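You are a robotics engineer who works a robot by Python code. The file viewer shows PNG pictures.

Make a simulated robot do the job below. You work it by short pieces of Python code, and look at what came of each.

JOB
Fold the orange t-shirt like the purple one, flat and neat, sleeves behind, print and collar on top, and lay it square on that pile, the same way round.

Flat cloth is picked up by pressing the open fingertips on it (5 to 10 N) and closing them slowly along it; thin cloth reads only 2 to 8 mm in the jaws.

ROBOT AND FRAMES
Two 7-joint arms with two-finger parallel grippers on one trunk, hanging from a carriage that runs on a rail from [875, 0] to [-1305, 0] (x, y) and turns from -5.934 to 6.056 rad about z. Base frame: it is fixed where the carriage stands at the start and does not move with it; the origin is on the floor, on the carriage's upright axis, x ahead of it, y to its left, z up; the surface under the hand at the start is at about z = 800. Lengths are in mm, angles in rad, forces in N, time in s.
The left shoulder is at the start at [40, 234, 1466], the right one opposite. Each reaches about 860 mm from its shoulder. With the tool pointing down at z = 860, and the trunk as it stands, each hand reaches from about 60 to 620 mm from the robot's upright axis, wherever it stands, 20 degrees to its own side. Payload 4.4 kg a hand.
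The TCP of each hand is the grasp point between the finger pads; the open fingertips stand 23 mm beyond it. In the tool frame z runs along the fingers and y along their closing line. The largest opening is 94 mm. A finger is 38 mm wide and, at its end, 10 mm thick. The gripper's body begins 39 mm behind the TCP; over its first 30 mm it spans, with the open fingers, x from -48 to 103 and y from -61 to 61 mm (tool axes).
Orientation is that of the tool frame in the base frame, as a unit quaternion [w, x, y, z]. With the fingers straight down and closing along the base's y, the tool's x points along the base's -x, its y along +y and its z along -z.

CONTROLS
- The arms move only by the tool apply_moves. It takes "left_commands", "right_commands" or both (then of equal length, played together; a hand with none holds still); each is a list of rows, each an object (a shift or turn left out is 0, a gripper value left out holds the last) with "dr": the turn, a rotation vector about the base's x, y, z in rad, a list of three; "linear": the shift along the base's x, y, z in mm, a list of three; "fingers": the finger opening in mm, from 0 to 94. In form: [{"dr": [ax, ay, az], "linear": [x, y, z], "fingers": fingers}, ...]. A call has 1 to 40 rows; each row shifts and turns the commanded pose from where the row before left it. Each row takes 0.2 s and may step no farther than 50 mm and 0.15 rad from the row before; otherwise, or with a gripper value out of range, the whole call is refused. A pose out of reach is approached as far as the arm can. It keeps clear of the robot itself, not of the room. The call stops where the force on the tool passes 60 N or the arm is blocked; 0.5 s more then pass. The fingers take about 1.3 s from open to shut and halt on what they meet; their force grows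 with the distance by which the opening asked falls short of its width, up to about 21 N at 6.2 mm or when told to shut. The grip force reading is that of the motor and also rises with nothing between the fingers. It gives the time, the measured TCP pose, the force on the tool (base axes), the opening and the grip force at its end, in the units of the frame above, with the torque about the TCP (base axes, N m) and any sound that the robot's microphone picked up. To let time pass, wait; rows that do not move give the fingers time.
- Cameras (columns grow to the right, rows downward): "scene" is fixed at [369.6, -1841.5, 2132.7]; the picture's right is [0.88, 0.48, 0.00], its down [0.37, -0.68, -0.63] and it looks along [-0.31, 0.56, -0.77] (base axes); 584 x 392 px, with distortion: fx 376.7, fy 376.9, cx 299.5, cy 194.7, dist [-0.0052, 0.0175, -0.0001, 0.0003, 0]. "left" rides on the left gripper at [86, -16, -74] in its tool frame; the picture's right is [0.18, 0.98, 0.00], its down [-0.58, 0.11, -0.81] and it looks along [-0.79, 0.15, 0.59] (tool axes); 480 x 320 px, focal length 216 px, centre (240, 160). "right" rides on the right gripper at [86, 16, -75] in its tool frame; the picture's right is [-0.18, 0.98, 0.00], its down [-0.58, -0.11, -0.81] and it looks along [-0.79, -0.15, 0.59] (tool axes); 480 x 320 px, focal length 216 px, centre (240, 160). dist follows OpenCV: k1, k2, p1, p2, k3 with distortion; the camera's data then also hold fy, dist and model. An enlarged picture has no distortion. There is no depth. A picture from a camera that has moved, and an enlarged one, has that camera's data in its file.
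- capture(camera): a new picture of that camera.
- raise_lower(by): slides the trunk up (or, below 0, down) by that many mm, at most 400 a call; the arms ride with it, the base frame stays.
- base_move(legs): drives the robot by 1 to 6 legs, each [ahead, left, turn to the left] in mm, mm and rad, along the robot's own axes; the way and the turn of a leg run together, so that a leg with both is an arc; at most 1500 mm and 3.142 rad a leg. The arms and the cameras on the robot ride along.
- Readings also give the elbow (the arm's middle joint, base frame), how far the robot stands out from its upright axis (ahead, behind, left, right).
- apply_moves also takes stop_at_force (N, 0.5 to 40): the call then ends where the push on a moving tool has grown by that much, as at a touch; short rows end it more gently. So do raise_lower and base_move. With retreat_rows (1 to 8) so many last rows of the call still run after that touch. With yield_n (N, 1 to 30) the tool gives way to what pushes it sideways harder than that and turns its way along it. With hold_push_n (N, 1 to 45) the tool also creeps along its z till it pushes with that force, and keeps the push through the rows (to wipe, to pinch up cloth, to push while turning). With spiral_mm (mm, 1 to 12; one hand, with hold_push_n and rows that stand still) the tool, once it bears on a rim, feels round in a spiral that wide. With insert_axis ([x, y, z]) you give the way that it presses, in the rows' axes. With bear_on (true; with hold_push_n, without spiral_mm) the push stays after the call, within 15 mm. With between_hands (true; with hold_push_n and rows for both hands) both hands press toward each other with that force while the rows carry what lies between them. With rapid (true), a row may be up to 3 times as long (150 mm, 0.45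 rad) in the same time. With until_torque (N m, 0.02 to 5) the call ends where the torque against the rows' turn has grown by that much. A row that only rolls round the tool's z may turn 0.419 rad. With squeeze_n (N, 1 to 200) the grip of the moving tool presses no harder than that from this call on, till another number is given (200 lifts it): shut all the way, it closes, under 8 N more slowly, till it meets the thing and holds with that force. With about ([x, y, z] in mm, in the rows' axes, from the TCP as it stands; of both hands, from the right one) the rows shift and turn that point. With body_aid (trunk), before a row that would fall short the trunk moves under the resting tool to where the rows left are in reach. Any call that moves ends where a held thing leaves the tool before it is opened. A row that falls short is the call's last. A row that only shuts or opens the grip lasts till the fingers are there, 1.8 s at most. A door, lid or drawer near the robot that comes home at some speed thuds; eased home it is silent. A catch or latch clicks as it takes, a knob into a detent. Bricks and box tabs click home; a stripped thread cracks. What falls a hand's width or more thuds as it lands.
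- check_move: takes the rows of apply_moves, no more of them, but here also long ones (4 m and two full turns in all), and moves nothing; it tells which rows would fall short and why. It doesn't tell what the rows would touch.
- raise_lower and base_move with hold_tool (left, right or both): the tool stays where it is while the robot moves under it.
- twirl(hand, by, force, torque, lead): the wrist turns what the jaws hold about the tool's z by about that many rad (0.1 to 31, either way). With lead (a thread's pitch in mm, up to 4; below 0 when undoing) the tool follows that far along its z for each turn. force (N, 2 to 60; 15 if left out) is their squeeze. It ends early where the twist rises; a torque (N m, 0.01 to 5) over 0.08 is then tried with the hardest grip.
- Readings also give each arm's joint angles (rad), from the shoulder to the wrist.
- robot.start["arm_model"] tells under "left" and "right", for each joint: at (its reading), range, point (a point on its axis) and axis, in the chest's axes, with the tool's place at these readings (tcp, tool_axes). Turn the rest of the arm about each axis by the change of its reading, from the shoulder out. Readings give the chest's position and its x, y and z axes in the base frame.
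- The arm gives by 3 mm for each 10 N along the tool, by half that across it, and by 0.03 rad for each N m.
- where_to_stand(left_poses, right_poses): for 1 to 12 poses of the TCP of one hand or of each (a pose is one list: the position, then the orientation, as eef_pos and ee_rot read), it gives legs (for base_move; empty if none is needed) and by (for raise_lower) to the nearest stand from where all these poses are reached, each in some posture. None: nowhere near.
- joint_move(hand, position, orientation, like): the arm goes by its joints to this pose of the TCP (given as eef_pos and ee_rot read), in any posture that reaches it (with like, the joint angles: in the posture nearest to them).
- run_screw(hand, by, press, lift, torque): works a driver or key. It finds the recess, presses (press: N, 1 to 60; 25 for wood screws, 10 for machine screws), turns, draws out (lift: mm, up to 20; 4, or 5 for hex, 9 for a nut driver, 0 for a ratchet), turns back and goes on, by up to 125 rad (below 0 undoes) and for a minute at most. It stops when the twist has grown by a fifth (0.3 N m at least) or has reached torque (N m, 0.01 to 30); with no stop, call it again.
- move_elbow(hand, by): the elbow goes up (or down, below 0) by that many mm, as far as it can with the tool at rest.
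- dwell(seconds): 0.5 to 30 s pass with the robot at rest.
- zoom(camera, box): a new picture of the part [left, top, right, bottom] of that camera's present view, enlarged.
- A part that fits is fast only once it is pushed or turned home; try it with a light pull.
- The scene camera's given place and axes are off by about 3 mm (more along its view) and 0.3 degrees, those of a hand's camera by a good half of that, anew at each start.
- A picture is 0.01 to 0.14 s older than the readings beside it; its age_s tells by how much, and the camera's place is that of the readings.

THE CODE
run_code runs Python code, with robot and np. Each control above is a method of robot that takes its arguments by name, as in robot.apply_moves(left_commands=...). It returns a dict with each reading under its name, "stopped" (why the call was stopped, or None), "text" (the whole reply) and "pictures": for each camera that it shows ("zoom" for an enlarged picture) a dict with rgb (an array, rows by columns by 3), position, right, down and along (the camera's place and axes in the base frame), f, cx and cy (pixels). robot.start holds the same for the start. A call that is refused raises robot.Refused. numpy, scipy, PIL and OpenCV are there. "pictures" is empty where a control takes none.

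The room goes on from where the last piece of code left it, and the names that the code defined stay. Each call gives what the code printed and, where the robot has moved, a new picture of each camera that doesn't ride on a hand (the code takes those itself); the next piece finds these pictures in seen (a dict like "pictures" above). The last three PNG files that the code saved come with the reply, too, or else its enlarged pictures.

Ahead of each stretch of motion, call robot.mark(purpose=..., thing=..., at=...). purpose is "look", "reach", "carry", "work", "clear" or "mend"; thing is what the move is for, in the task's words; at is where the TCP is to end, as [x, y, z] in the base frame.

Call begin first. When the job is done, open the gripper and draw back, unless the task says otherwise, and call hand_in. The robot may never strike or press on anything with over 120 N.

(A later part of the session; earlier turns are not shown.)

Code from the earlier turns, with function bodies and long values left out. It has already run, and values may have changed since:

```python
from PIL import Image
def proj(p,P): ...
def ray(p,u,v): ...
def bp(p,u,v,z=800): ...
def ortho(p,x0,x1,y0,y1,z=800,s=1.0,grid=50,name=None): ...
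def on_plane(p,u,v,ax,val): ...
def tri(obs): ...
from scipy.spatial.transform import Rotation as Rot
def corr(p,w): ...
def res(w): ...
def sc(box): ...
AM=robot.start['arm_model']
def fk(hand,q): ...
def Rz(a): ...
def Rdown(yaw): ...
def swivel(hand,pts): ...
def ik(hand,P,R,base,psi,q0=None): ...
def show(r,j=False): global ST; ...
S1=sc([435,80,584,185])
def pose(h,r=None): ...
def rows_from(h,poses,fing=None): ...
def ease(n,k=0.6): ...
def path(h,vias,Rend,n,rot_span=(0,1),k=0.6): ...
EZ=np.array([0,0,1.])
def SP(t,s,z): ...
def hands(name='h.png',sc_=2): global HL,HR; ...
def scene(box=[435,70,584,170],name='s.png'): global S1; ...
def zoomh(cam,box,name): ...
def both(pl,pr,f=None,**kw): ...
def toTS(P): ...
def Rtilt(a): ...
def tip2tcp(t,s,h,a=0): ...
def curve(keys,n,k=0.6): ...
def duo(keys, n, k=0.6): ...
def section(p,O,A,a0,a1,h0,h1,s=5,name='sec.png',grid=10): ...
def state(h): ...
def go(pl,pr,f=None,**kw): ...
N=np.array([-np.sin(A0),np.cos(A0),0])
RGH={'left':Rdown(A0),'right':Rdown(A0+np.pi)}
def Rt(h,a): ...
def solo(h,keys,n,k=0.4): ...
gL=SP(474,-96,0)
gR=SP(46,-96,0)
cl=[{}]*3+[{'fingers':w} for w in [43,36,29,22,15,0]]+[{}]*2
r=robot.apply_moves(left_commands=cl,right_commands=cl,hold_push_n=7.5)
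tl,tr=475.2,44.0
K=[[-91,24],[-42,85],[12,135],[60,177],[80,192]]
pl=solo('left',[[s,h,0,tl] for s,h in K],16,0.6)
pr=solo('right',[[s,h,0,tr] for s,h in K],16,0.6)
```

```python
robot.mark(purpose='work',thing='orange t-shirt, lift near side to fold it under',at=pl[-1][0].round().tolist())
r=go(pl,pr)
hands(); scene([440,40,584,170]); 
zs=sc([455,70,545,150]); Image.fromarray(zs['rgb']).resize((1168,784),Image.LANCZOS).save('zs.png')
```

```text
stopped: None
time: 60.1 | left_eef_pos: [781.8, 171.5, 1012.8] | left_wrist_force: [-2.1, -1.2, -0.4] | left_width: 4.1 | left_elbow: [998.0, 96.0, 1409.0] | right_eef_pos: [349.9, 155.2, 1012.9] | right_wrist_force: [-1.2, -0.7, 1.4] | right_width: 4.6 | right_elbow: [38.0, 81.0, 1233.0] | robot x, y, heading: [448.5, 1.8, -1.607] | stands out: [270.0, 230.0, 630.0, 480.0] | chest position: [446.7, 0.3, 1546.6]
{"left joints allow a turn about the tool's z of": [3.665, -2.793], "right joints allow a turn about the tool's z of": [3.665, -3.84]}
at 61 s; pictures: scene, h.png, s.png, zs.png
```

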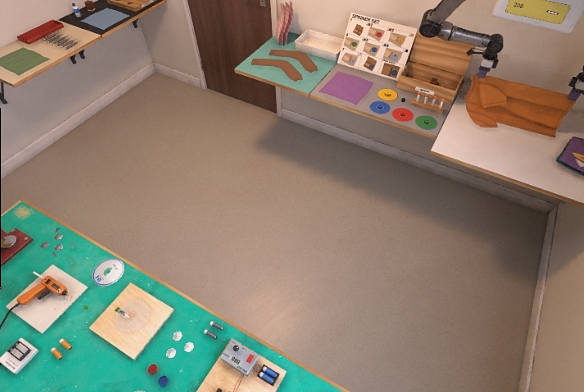

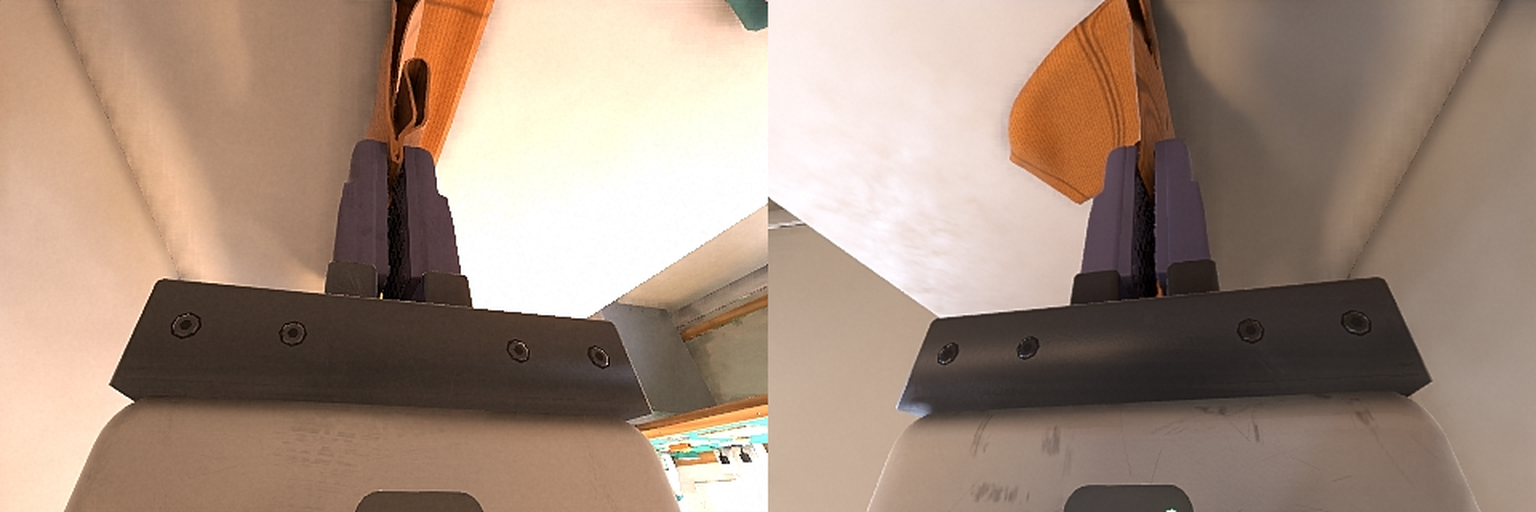

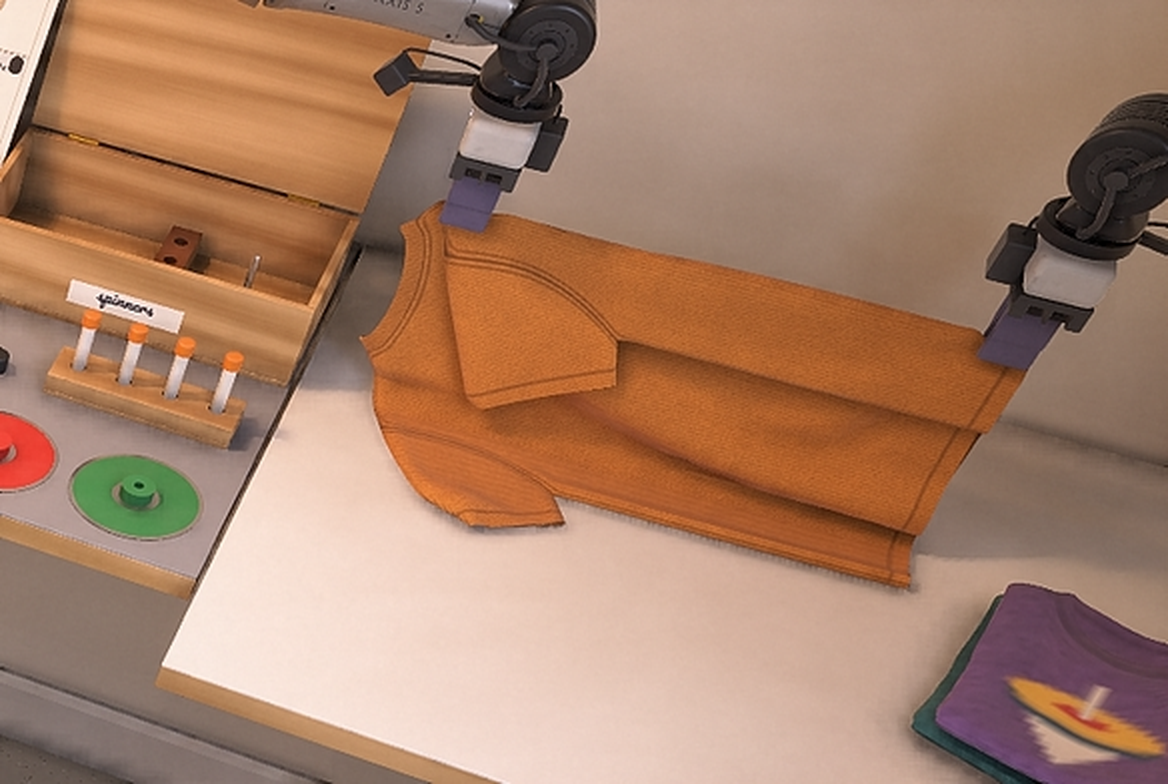

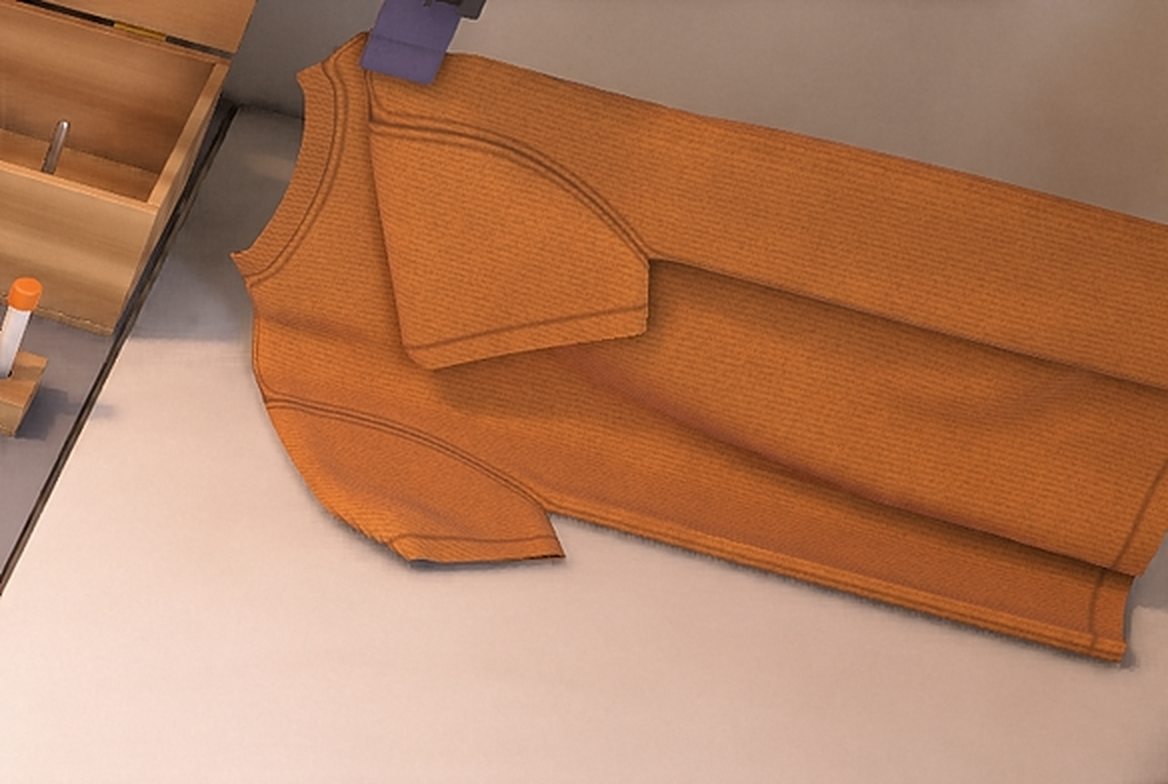

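```python
za_=sc([458,100,506,132]); Image.fromarray(za_['rgb']).resize((1168,784),Image.LANCZOS).save('zs.png')
zr_=zoomh('right',[120,0,300,140],'zr.png')
zl_=zoomh('left',[190,0,340,100],'zl.png')
print('sleeve2 tip (on plane s=65)',on_plane(zs,430/2,370/2,1,140), 'sleeve1 corner',toTS(bp(zs,562/2,557/2,803)),'tuck',toTS(bp(zs,408/2,562/2,805)),toTS(bp(zs,325/2,510/2,805)),'armpit',toTS(bp(zs,548/2,512/2,803)),'hem',toTS(bp(zs,1123/2,660/2,803)))
print(state('left'),state('right'))
```

```text
sleeve2 tip (on plane s=65) [431.04 140.   827.02] sleeve1 corner [218.98 -39.07] tuck [144.27 -84.42] [ 95.38 -60.2 ] armpit [206.1   -3.02] hem [498.88   9.66]
[ 79.3  189.8   -0.   474.52] [ 79.26 189.9   -0.    42.26]
at 61 s; pictures: zs.png, zr.png, zl.png
```

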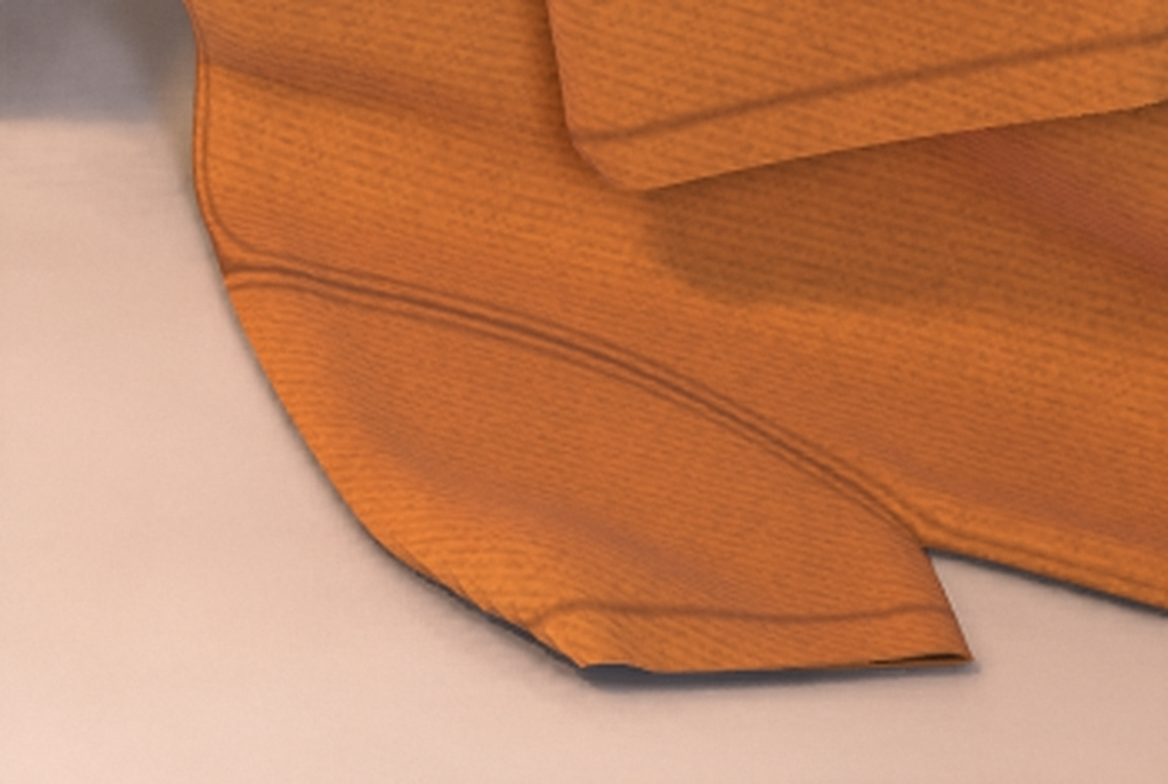

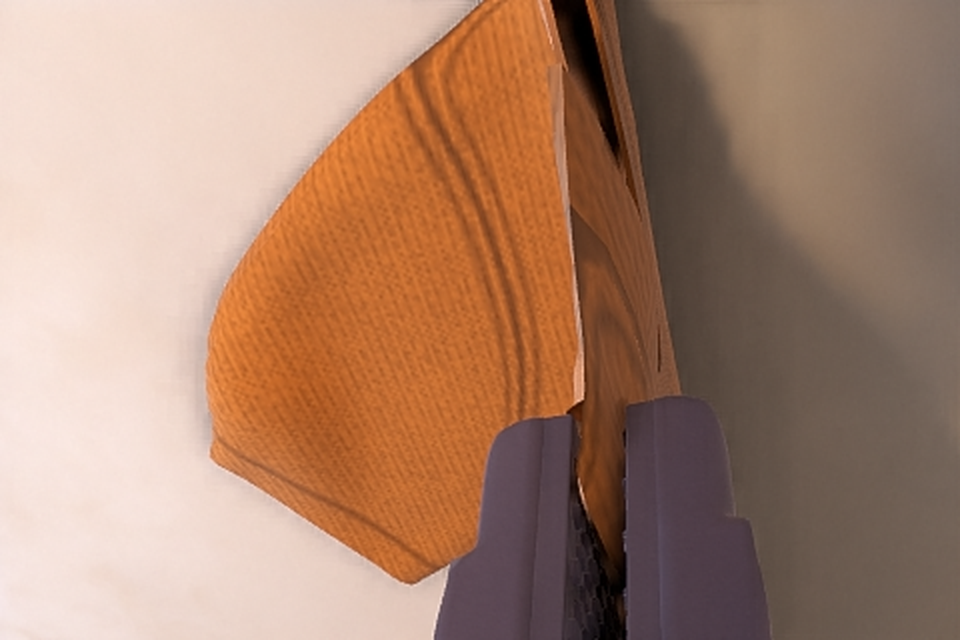

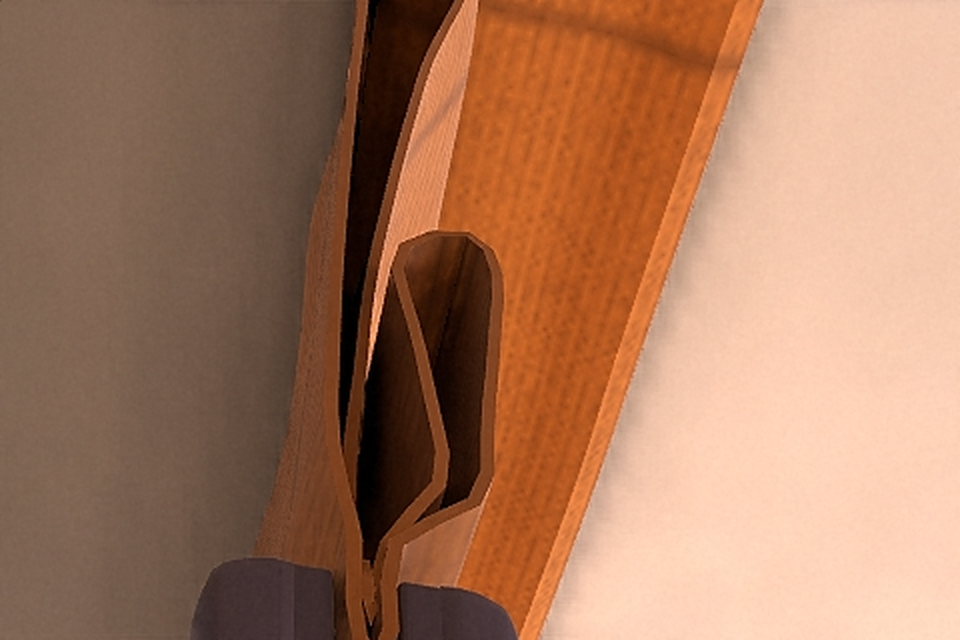

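```python
K=[[77,172,-0.03],[58,158,-0.12],[20,115,-0.3],[-19,72,-0.45]]
pl=solo('left',[k+[tl] for k in K],12,0.4); pr=solo('right',[k+[tr] for k in K],12,0.4)
robot.mark(purpose='work',thing='orange t-shirt, lay near side under the body',at=SP(tl,-112,830).round().tolist())
r=go(pl,pr)
hands(); scene([440,70,584,170])
zz=robot.zoom(camera='left',box=[150,0,330,120])['pictures']['zoom']
section(zz,SP(494,0,800),N,-80,50,-10,100,s=6)
```

```text
stopped: None
time: 63.9 | left_eef_pos: [786.6, 62.8, 892.7] | left_wrist_force: [-1.2, 0.8, 1.4] | left_width: 3.8 | left_elbow: [969.0, -1.0, 1312.0] | right_eef_pos: [356.6, 47.4, 893.0] | right_wrist_force: [-0.2, -0.7, 1.0] | right_width: 4.6 | right_elbow: [73.0, -19.0, 1198.0] | robot x, y, heading: [448.5, 1.8, -1.607] | stands out: [270.0, 100.0, 600.0, 440.0] | chest position: [446.7, 0.3, 1547.0]
{"left joints allow a turn about the tool's z of": [3.491, -5.061], "right joints allow a turn about the tool's z of": [4.189, -3.491]}
at 64 s; pictures: scene, h.png, s.png, sec.png
```

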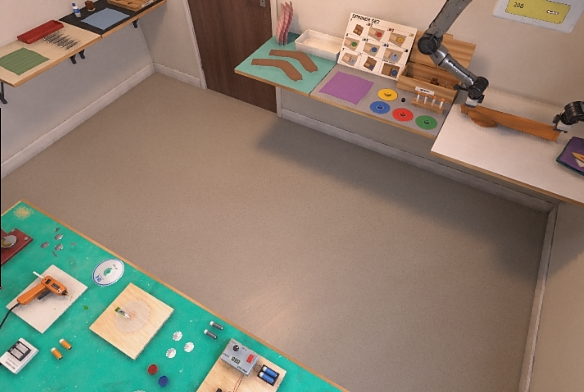

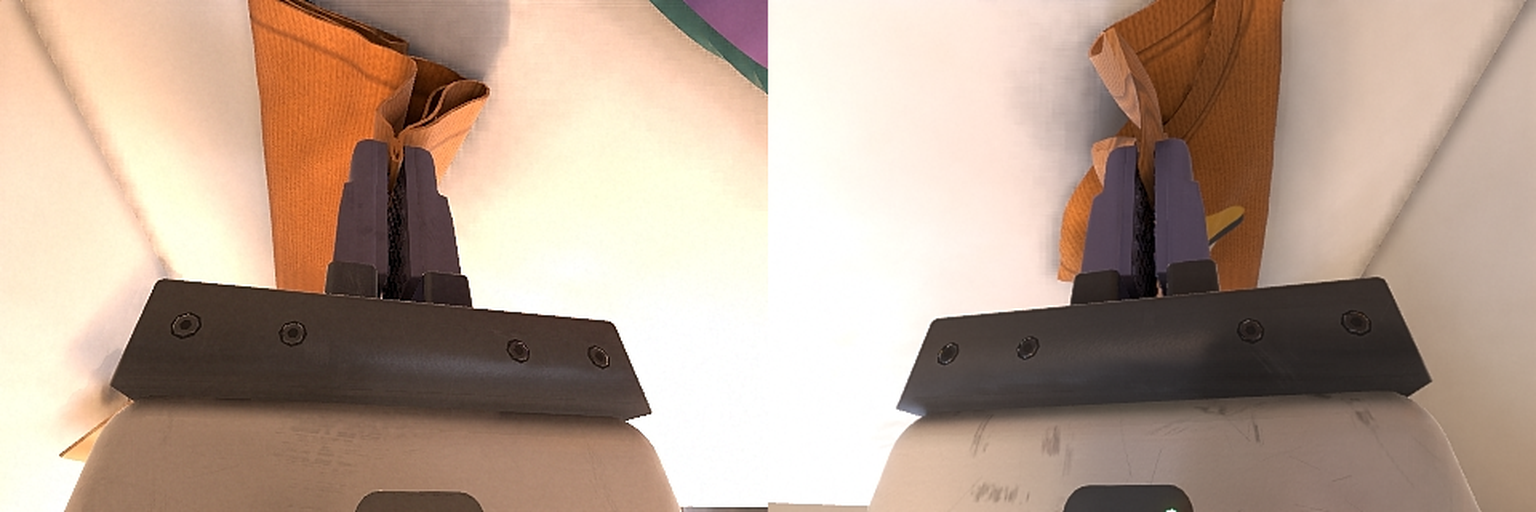

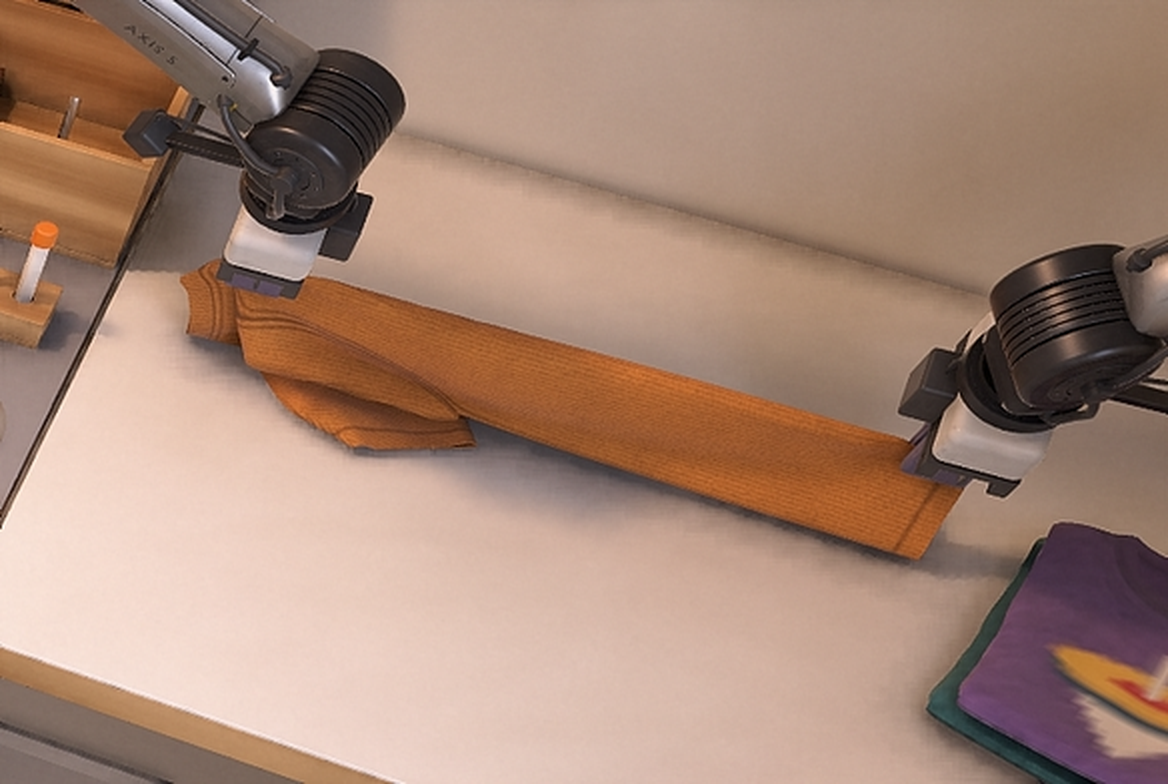

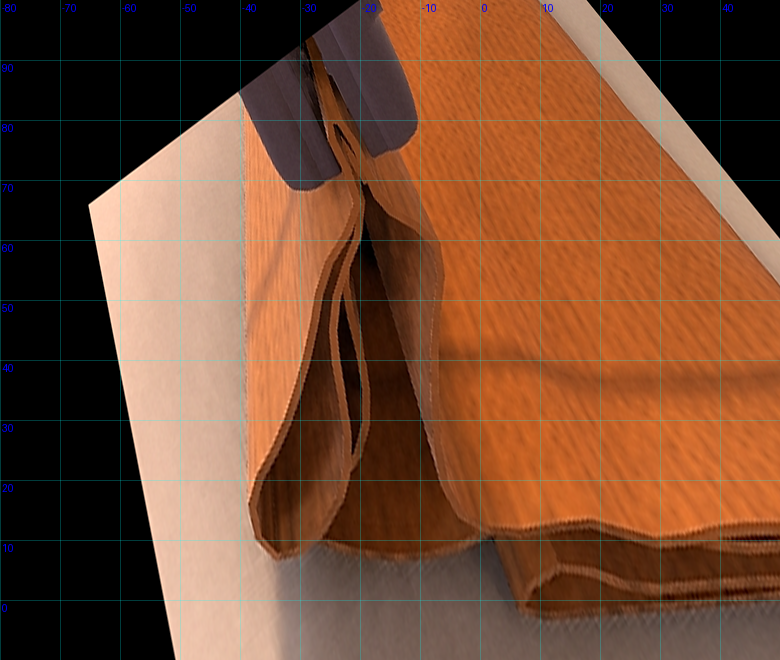

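```python
K=[[-30,63,-0.47],[-52,55,-0.5],[-80,32,-0.5],[-101,11,-0.5]]
pl=solo('left',[k+[tl] for k in K],11,0.4); pr=solo('right',[k+[tr] for k in K],11,0.4)
r=go(pl,pr)
hands(); scene([440,70,584,170])
zz=zoomh('left',[120,0,330,140],'zl.png')
```

```text
stopped: None
time: 67.0 | left_eef_pos: [789.5, -19.6, 831.5] | left_wrist_force: [-0.9, 0.6, 2.5] | left_width: 4.1 | left_elbow: [929.0, -44.0, 1266.0] | right_eef_pos: [358.2, -36.4, 830.7] | right_wrist_force: [0.2, -0.8, 2.3] | right_width: 4.6 | right_elbow: [117.0, -66.0, 1185.0] | robot x, y, heading: [448.5, 1.8, -1.607] | stands out: [270.0, 90.0, 560.0, 400.0] | chest position: [446.8, 0.3, 1547.1]
{"left joints allow a turn about the tool's z of": [2.793, -5.061], "right joints allow a turn about the tool's z of": [4.363, -2.967]}
at 67 s; pictures: scene, h.png, s.png, zl.png
```

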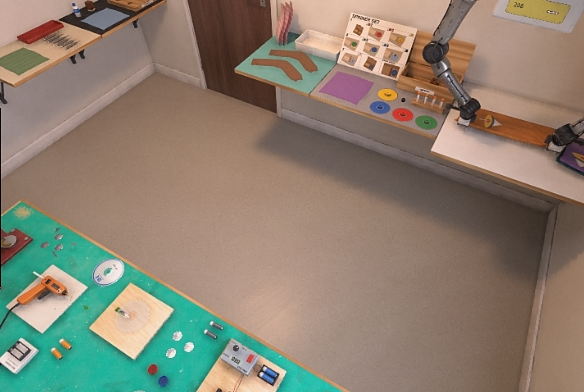

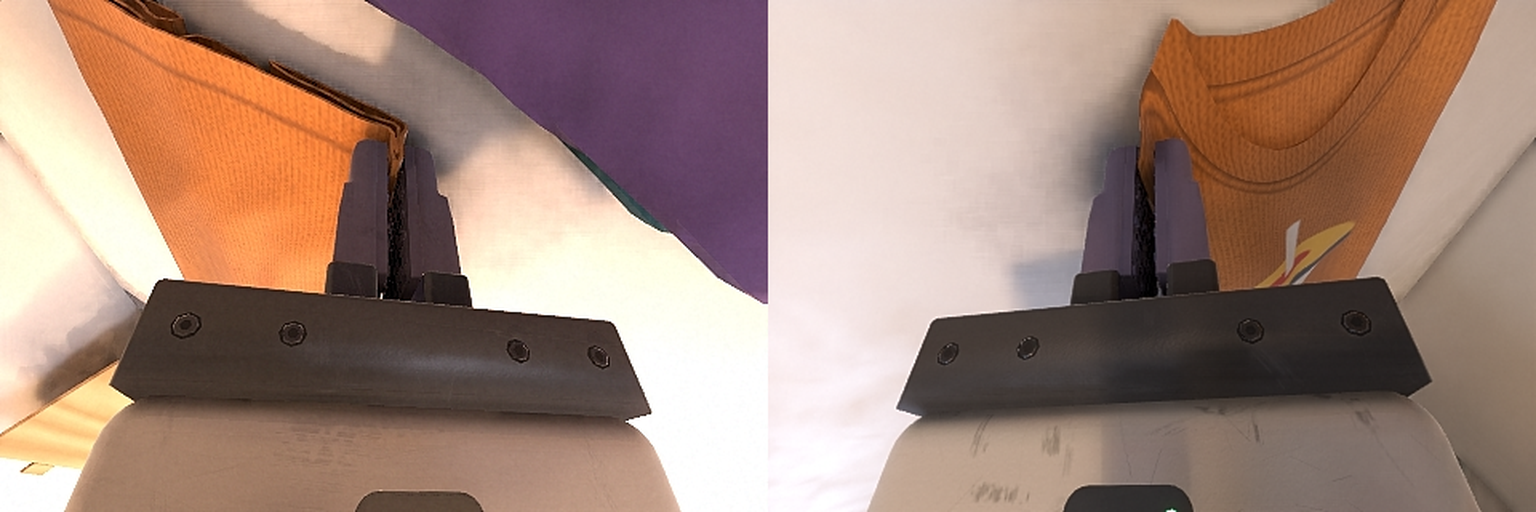

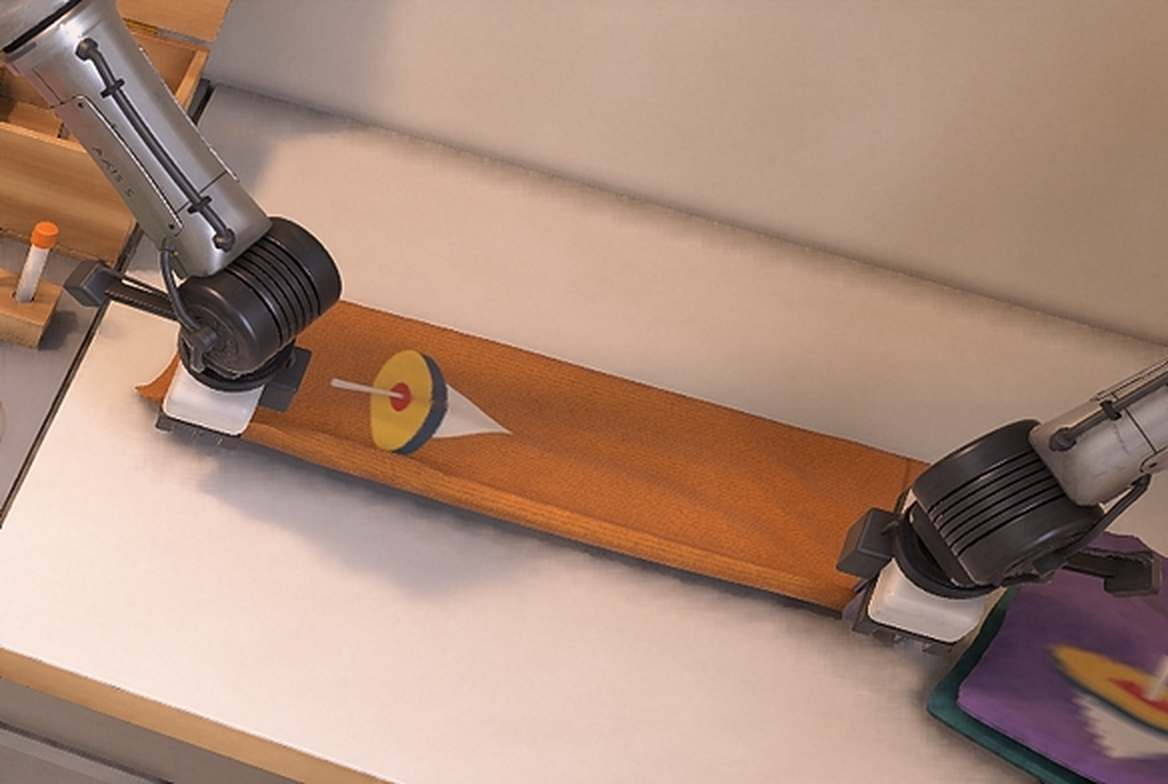

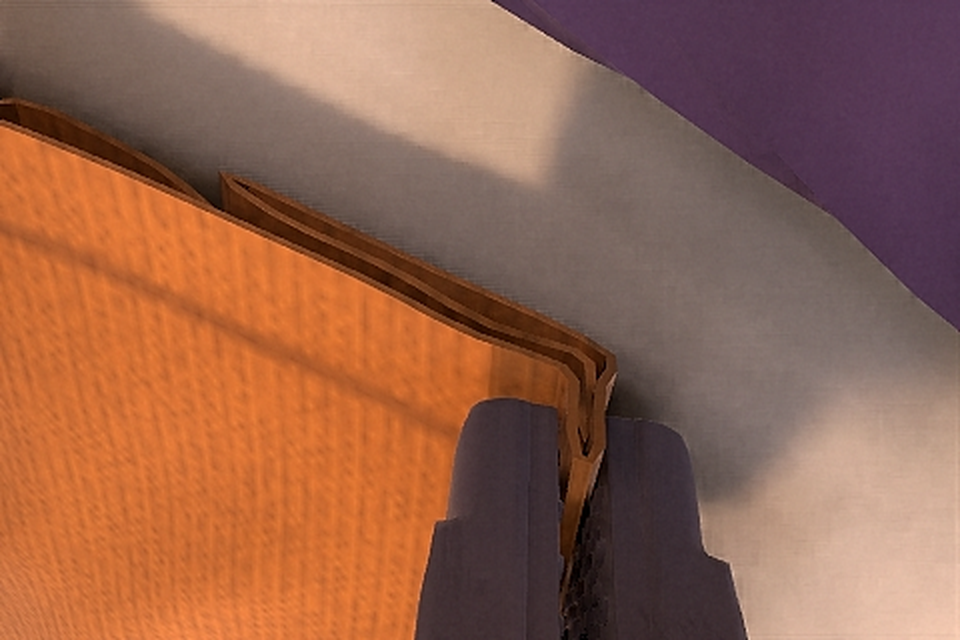

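```python
robot.mark(purpose='clear',thing='orange t-shirt, near fold',at=SP(tl,-150,910).round().tolist())
r=robot.apply_moves(left_commands=[{'fingers':15}],right_commands=[{'fingers':15}]); show(r)
pl=solo('left',[[-113,18,-0.45,tl],[-124,36,-0.35,tl],[-150,95,-0.1,tl-10],[-200,140,0,tl-40]],11,0.5)
pr=solo('right',[[-113,18,-0.45,tr],[-124,36,-0.35,tr],[-150,95,-0.1,tr+5],[-200,140,0,tr+15]],11,0.5)
r=go(pl,pr,[None,None,None,25,35,45,56,66,70,70,70]); print(r['left_joint angles'],r['right_joint angles'])
hands(); scene([440,70,584,170]); ortho(S1,280,900,-140,260,z=810,s=1.9,name='o.png')
```

```text
stopped: None
time: 67.8 | left_eef_pos: [789.6, -19.6, 831.5] | left_wrist_force: [-0.5, 0.4, 1.9] | left_width: 14.9 | left_elbow: [929.0, -44.0, 1266.0] | right_eef_pos: [357.7, -35.4, 830.7] | right_wrist_force: [-0.2, -1.3, 1.5] | right_width: 14.6 | right_elbow: [116.0, -66.0, 1185.0] | robot x, y, heading: [448.5, 1.8, -1.607] | stands out: [270.0, 90.0, 560.0, 400.0] | chest position: [446.7, 0.3, 1547.0]
{'left_mean force': [-0.73, 0.52, 2.32], 'right_mean force': [0.1, -1.14, 1.87], "left joints allow a turn about the tool's z of": [2.793, -5.061], "right joints allow a turn about the tool's z of": [4.363, -2.967]}
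stopped: None
time: 70.5 | left_eef_pos: [752.8, -108.9, 962.6] | left_wrist_force: [-0.2, 2.2, -0.4] | left_width: 69.8 | left_elbow: [989.0, -24.0, 1334.0] | right_eef_pos: [376.8, -123.5, 962.6] | right_wrist_force: [-1.1, 1.2, -0.2] | right_width: 70.1 | right_elbow: [63.0, -83.0, 1205.0] | robot x, y, heading: [448.5, 1.8, -1.607] | stands out: [270.0, 90.0, 620.0, 440.0] | chest position: [446.7, 0.3, 1546.5]
{"left joints allow a turn about the tool's z of": [3.665, -4.712], "right joints allow a turn about the tool's z of": [3.491, -3.84]}
[-0.227, 1.037, -1.11, 2.002, 0.206, -0.972, -0.279] [0.161, 0.483, -1.52, 1.888, 0.188, -1.419, -0.15]
at 70 s; pictures: scene, h.png, s.png, o.png
```

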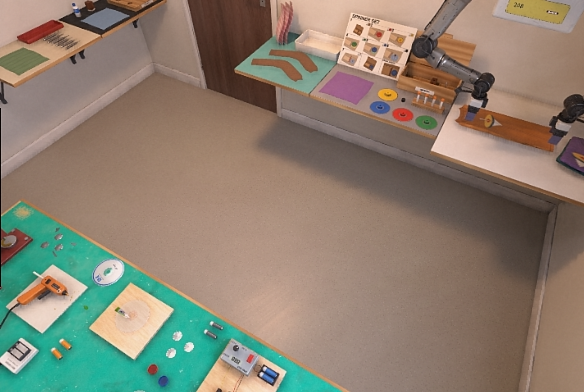

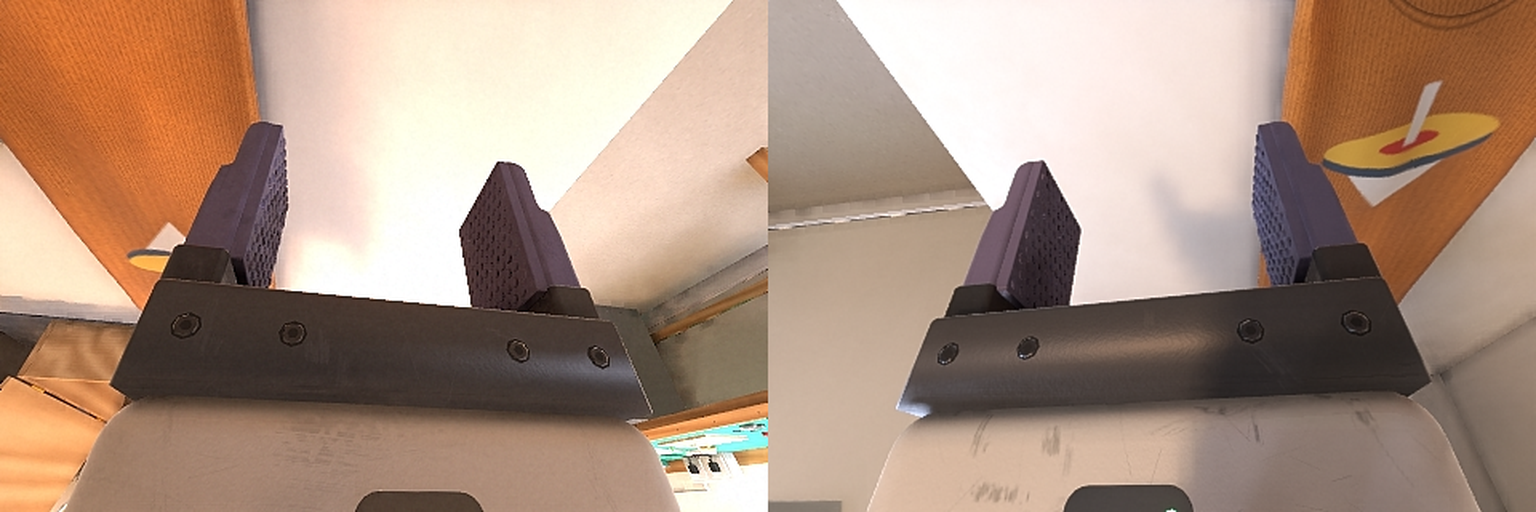

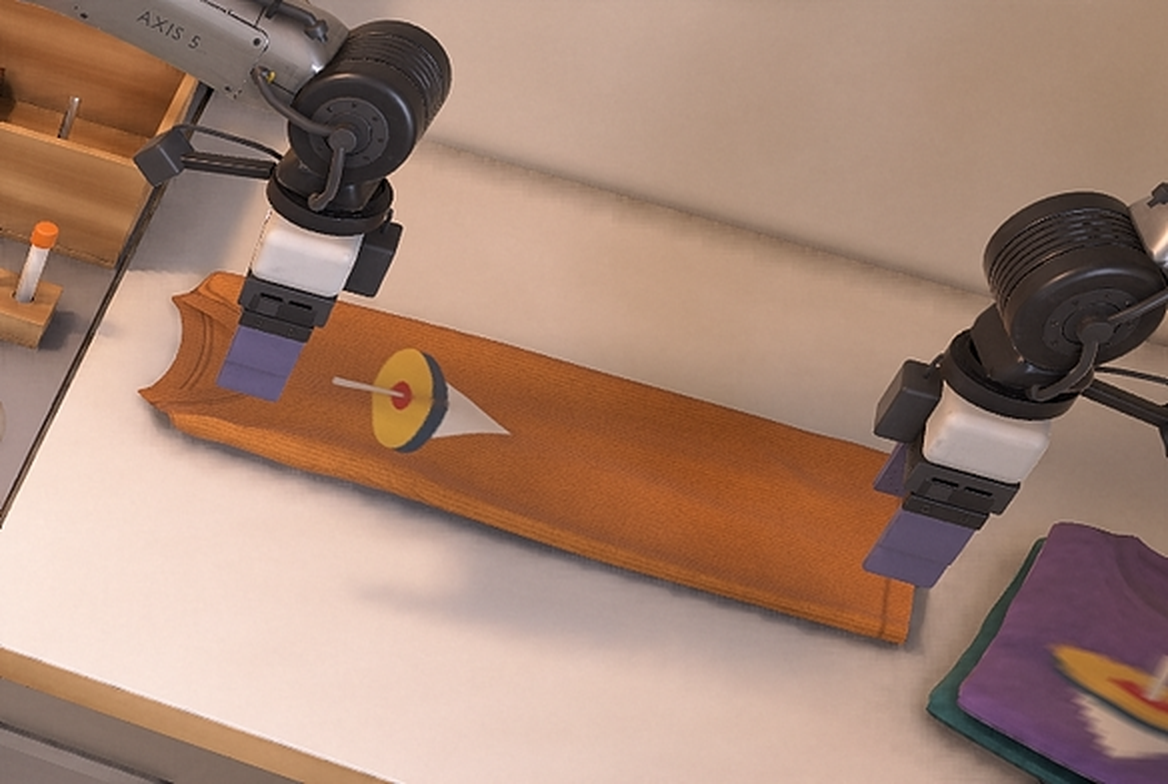

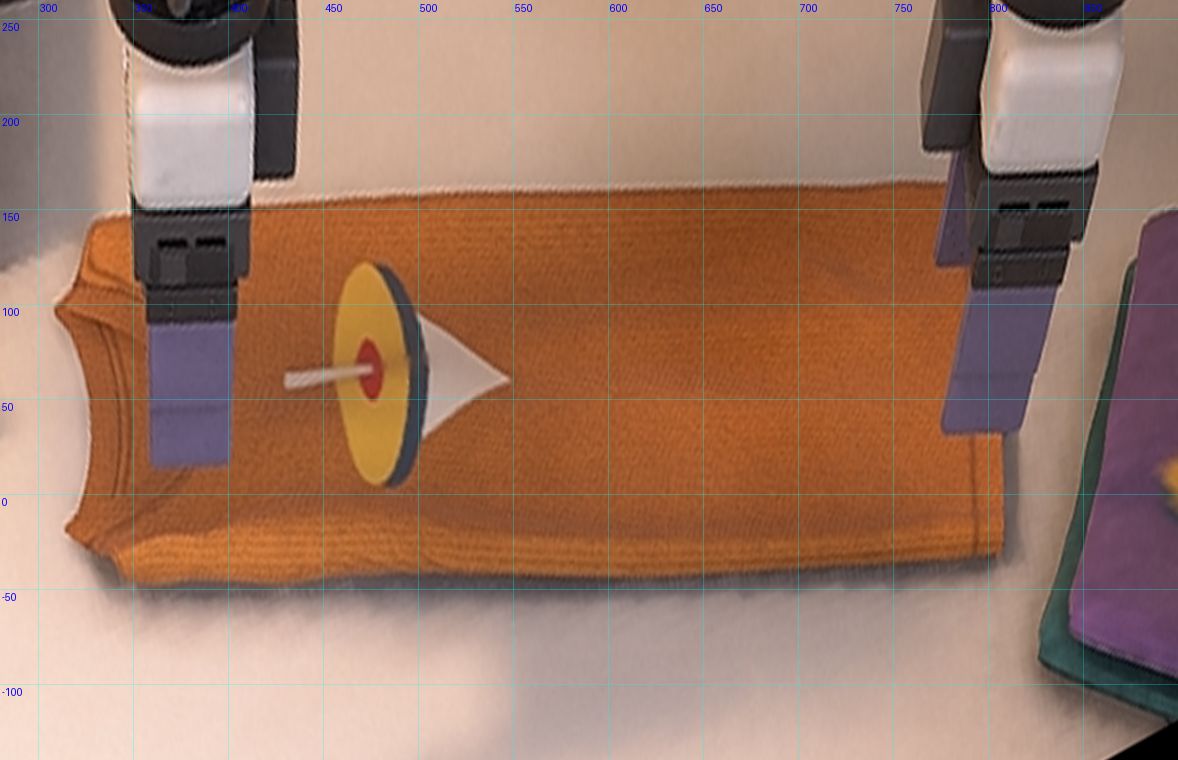

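```python
zr_=zoomh('right',[300,0,480,140],'zr.png')
zs=sc([455,105,515,145]); Image.fromarray(zs['rgb']).resize((1168,784),Image.LANCZOS).save('zs.png')
obsq=[('left',[-0.838,0.688,-0.824,1.552,-0.48,-0.597,-0.087]),('right',[-0.757,0.396,-0.883,1.58,-0.487,-0.869,2.712]),
('left',[-0.735,0.585,-0.836,1.316,-0.496,-0.485,-0.089]),('right',[-0.721,0.265,-0.761,1.33,-0.515,-0.693,2.651]),
('left',[-0.923,0.572,-0.679,1.449,-1.464,-0.62,0.627]),('right',[0.002,0.422,-1.623,1.52,-0.023,-1.1,-0.021]),
('left',r['left_joint angles']),('right',r['right_joint angles'])]
def family(h,q,psis):
    p,R,pts=fk(h,q); out=[]
    for psi in psis:
        qq,c,_=ik(h,p,R,(0,0,0),psi,np.array(q)); out.append(qq if c<1e-5 else None)
    return out
for h,q in obsq:
    rg=np.array(AM[h]['range']); mid=rg.mean(1); half=(rg[:,1]-rg[:,0])/2
    s0=swivel(h,fk(h,q)[2]); ps=s0+np.radians(np.arange(-40,41,5)); F=family(h,q,ps)
    txt=''
    for nm,cf in [('p2',lambda x:np.sum(x**2)),('p4',lambda x:np.sum(x**4)),('p8',lambda x:np.sum(x**8)),('raw',lambda x:np.sum((x*half)**2))]:
        c=[cf((qq-mid)/half) if qq is not None else 1e9 for qq in F]; txt+=f' {nm}:{np.degrees(ps[int(np.argmin(c))]):.0f}'
    print(h,'seen %.0f'%np.degrees(s0),txt)
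```

```text
left seen 58  p2:73 p4:88 p8:88 raw:58
right seen 53  p2:23 p4:38 p8:38 raw:13
left seen 56  p2:71 p4:86 p8:86 raw:56
right seen 45  p2:5 p4:25 p8:25 raw:5
left seen 49  p2:74 p4:84 p8:89 raw:64
right seen 93  p2:78 p4:78 p8:78 raw:68
left seen 77  p2:82 p4:82 p8:82 raw:77
right seen 87  p2:87 p4:77 p8:82 raw:72
at 70 s; pictures: zr.png, zs.png
```

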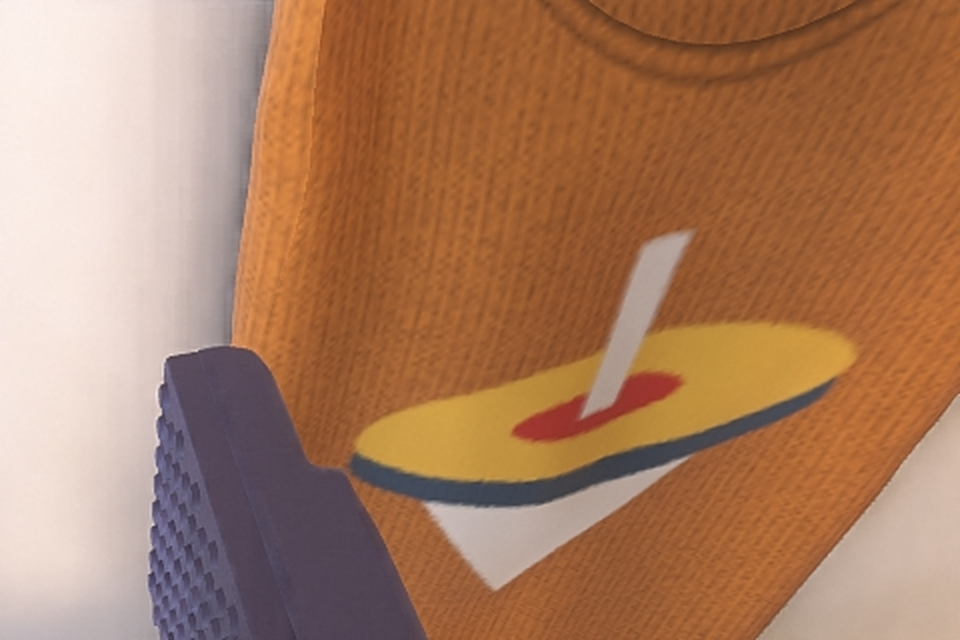

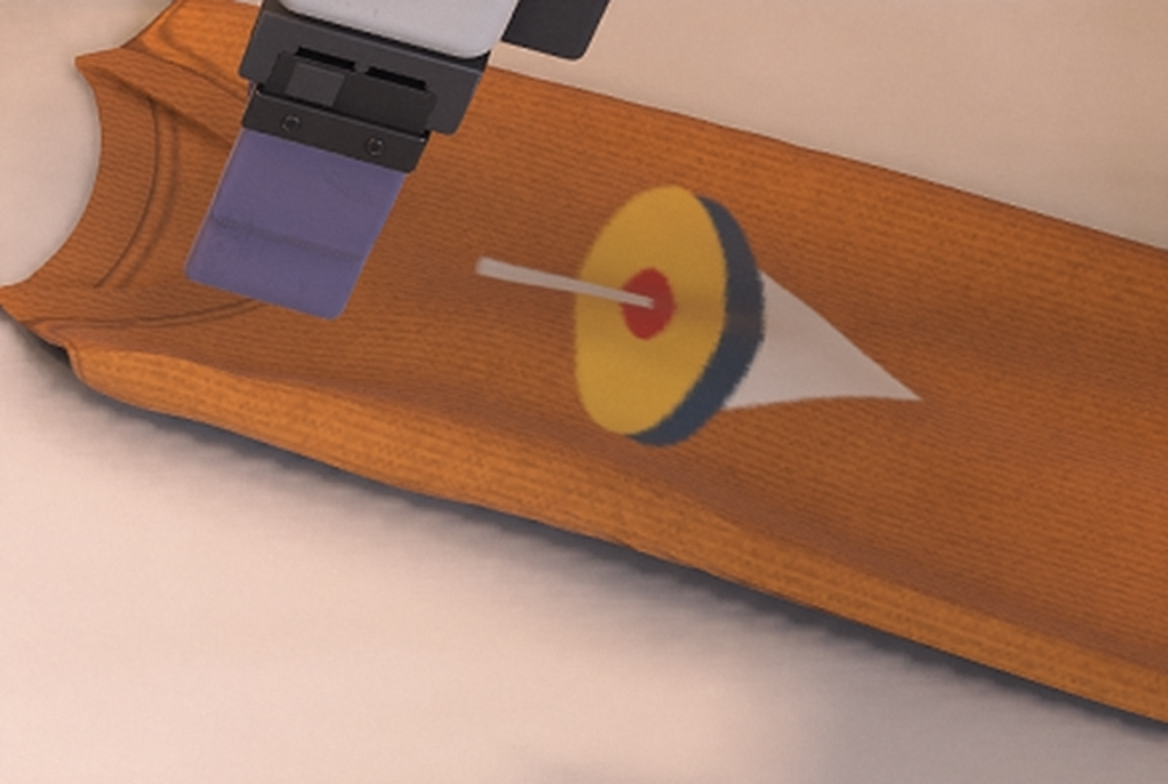

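```python
k=zr_['rgb'].shape[1]/960; kv=zr_['rgb'].shape[0]/640
for nm,a,b in [('stick top',(667,236),(478,266)),('stick foot',(592,415),(652,304)),('tip',(497,590),(921,400)),('-y end',(352,455),(628,434)),('+y end',(857,357),(690,190))]:
    print(nm,tri([(zr_,a[0]*k,a[1]*kv),(zs,b[0]/2,b[1]/2)]))
def jac(h,q):
    m=AM[h]; R=np.eye(3); t=np.zeros(3); cols=[]
    for i in range(7):
        p=np.array(m['point'][i]); a=np.array(m['axis'][i]); a=a/np.linalg.norm(a)
        cols.append((R@p+t,R@a)); Ri=Rot.from_rotvec(a*(q[i]-m['at'][i])).as_matrix(); t=R@(p-Ri@p)+t; R=R@Ri
    P=R@np.array(m['tcp'])+t
    return P,R@np.array(m['tool_axes']).T,np.array([np.r_[np.cross(a,P-p)/300,a] for p,a in cols]).T
def follow(h,q,poses,base,w=np.ones(7),sub=3):
    x0,hd,zc=base; Rb=Rz(hd); q=np.array(q,float); rg=np.array(AM[h]['range']); out=[]
    for P,R in poses:
        Pl=Rb.T@(np.array(P)-[x0,0,zc]); Rl=Rb.T@R
        for it in range(8):
            p,r_,J=jac(h,q); e=np.r_[(Pl-p)/300,Rot.from_matrix(Rl@r_.T).as_rotvec()]
            if it<sub: e=e/(sub-it)
            ww=w.copy()
            for _ in range(3):
                Jw=J*ww; dq=ww*(Jw.T@np.linalg.solve(Jw@Jw.T+1e-5*np.eye(6),e))
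                bad=((q+dq<rg[:,0])|(q+dq>rg[:,1]))&(ww>0)
                if not bad.any(): break
                ww[bad]=0
            q=np.clip(q+dq,rg[:,0],rg[:,1])
        out.append((q.copy(),fk(h,q)[2]@Rb.T+[x0,0,zc],np.linalg.norm(e)))
    return out
def lin(P0,y0,P1,y1,n=20): return [(np.array(P0)+(np.array(P1)-np.array(P0))*(i+1)/n,Rdown(y0+(y1-y0)*(i+1)/n)) for i in range(n)]
B=(487,-1.606,1546)
o=follow('left',[0.557,0.257,-0.22,1.513,0.367,-2.005,0.218],lin([735,-570,1201],1.536,[775,-150,1010],0.4,14)+lin([775,-150,1010],0.4,[786,146,880],0.04,10),B); print(o[-1][0],o[-1][1][3],'seen [947,155,1327]')
o=follow('right',[0.695,0.541,-0.869,1.422,0.84,-1.583,0.609],lin([227,-541,1124],1.536,[345,-150,1000],0.4,14)+lin([345,-150,1000],0.4,[356,128,880],0.04,10),B); print(o[-1][0],o[-1][1][3],'seen [137,202,1275]')
B=(447,-1.606,1546)
q,_,_=ik('right',[358,72,893],Rdown(0.04),B,np.radians(22)); print(q,_[3])
o=follow('right',q,lin([358,72,893],0.04,[361,-20,855],np.pi+0.04,22),B); print(o[-1][0],o[-1][1][3],'seen [86,-26,1193]')
```

```text
stick top (array([430.15,  57.06, 810.24]), [array([0.4, 0.8]), array([-0.7,  0.4])])
stick foot (array([475.86,  57.94, 814.62]), [array([0.1, 0.2]), array([-0.2,  0.1])])
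tip (array([549.65,  62.3 , 807.6 ]), [array([-0.1,  0.1]), array([-0., -0.])])
-y end (array([481.38,  -1.15, 813.88]), [array([0.5, 1. ]), array([-1.1,  0.7])])
+y end (array([475.33, 127.  , 805.15]), [array([1.2, 1.1]), array([-1.1,  1.1])])
[-0.97  0.56 -0.55  1.55 -0.36 -0.52 -0.44] [ 912.48  199.12 1338.8 ] seen [947,155,1327]
[-0.75  0.4  -0.89  1.58 -0.48 -0.87  2.72] [ 137.28  200.92 1273.87] seen [137,202,1275]
[-0.91  0.05 -0.47  1.65 -0.46 -0.84  2.15] [ 217.35  246.3  1293.26]
[-0.04  0.43 -1.56  1.53 -0.04 -1.1  -0.06] [  85.16  -14.7  1192.48] seen [86,-26,1193]
at 70 s; pictures: none, as the robot has not moved
```

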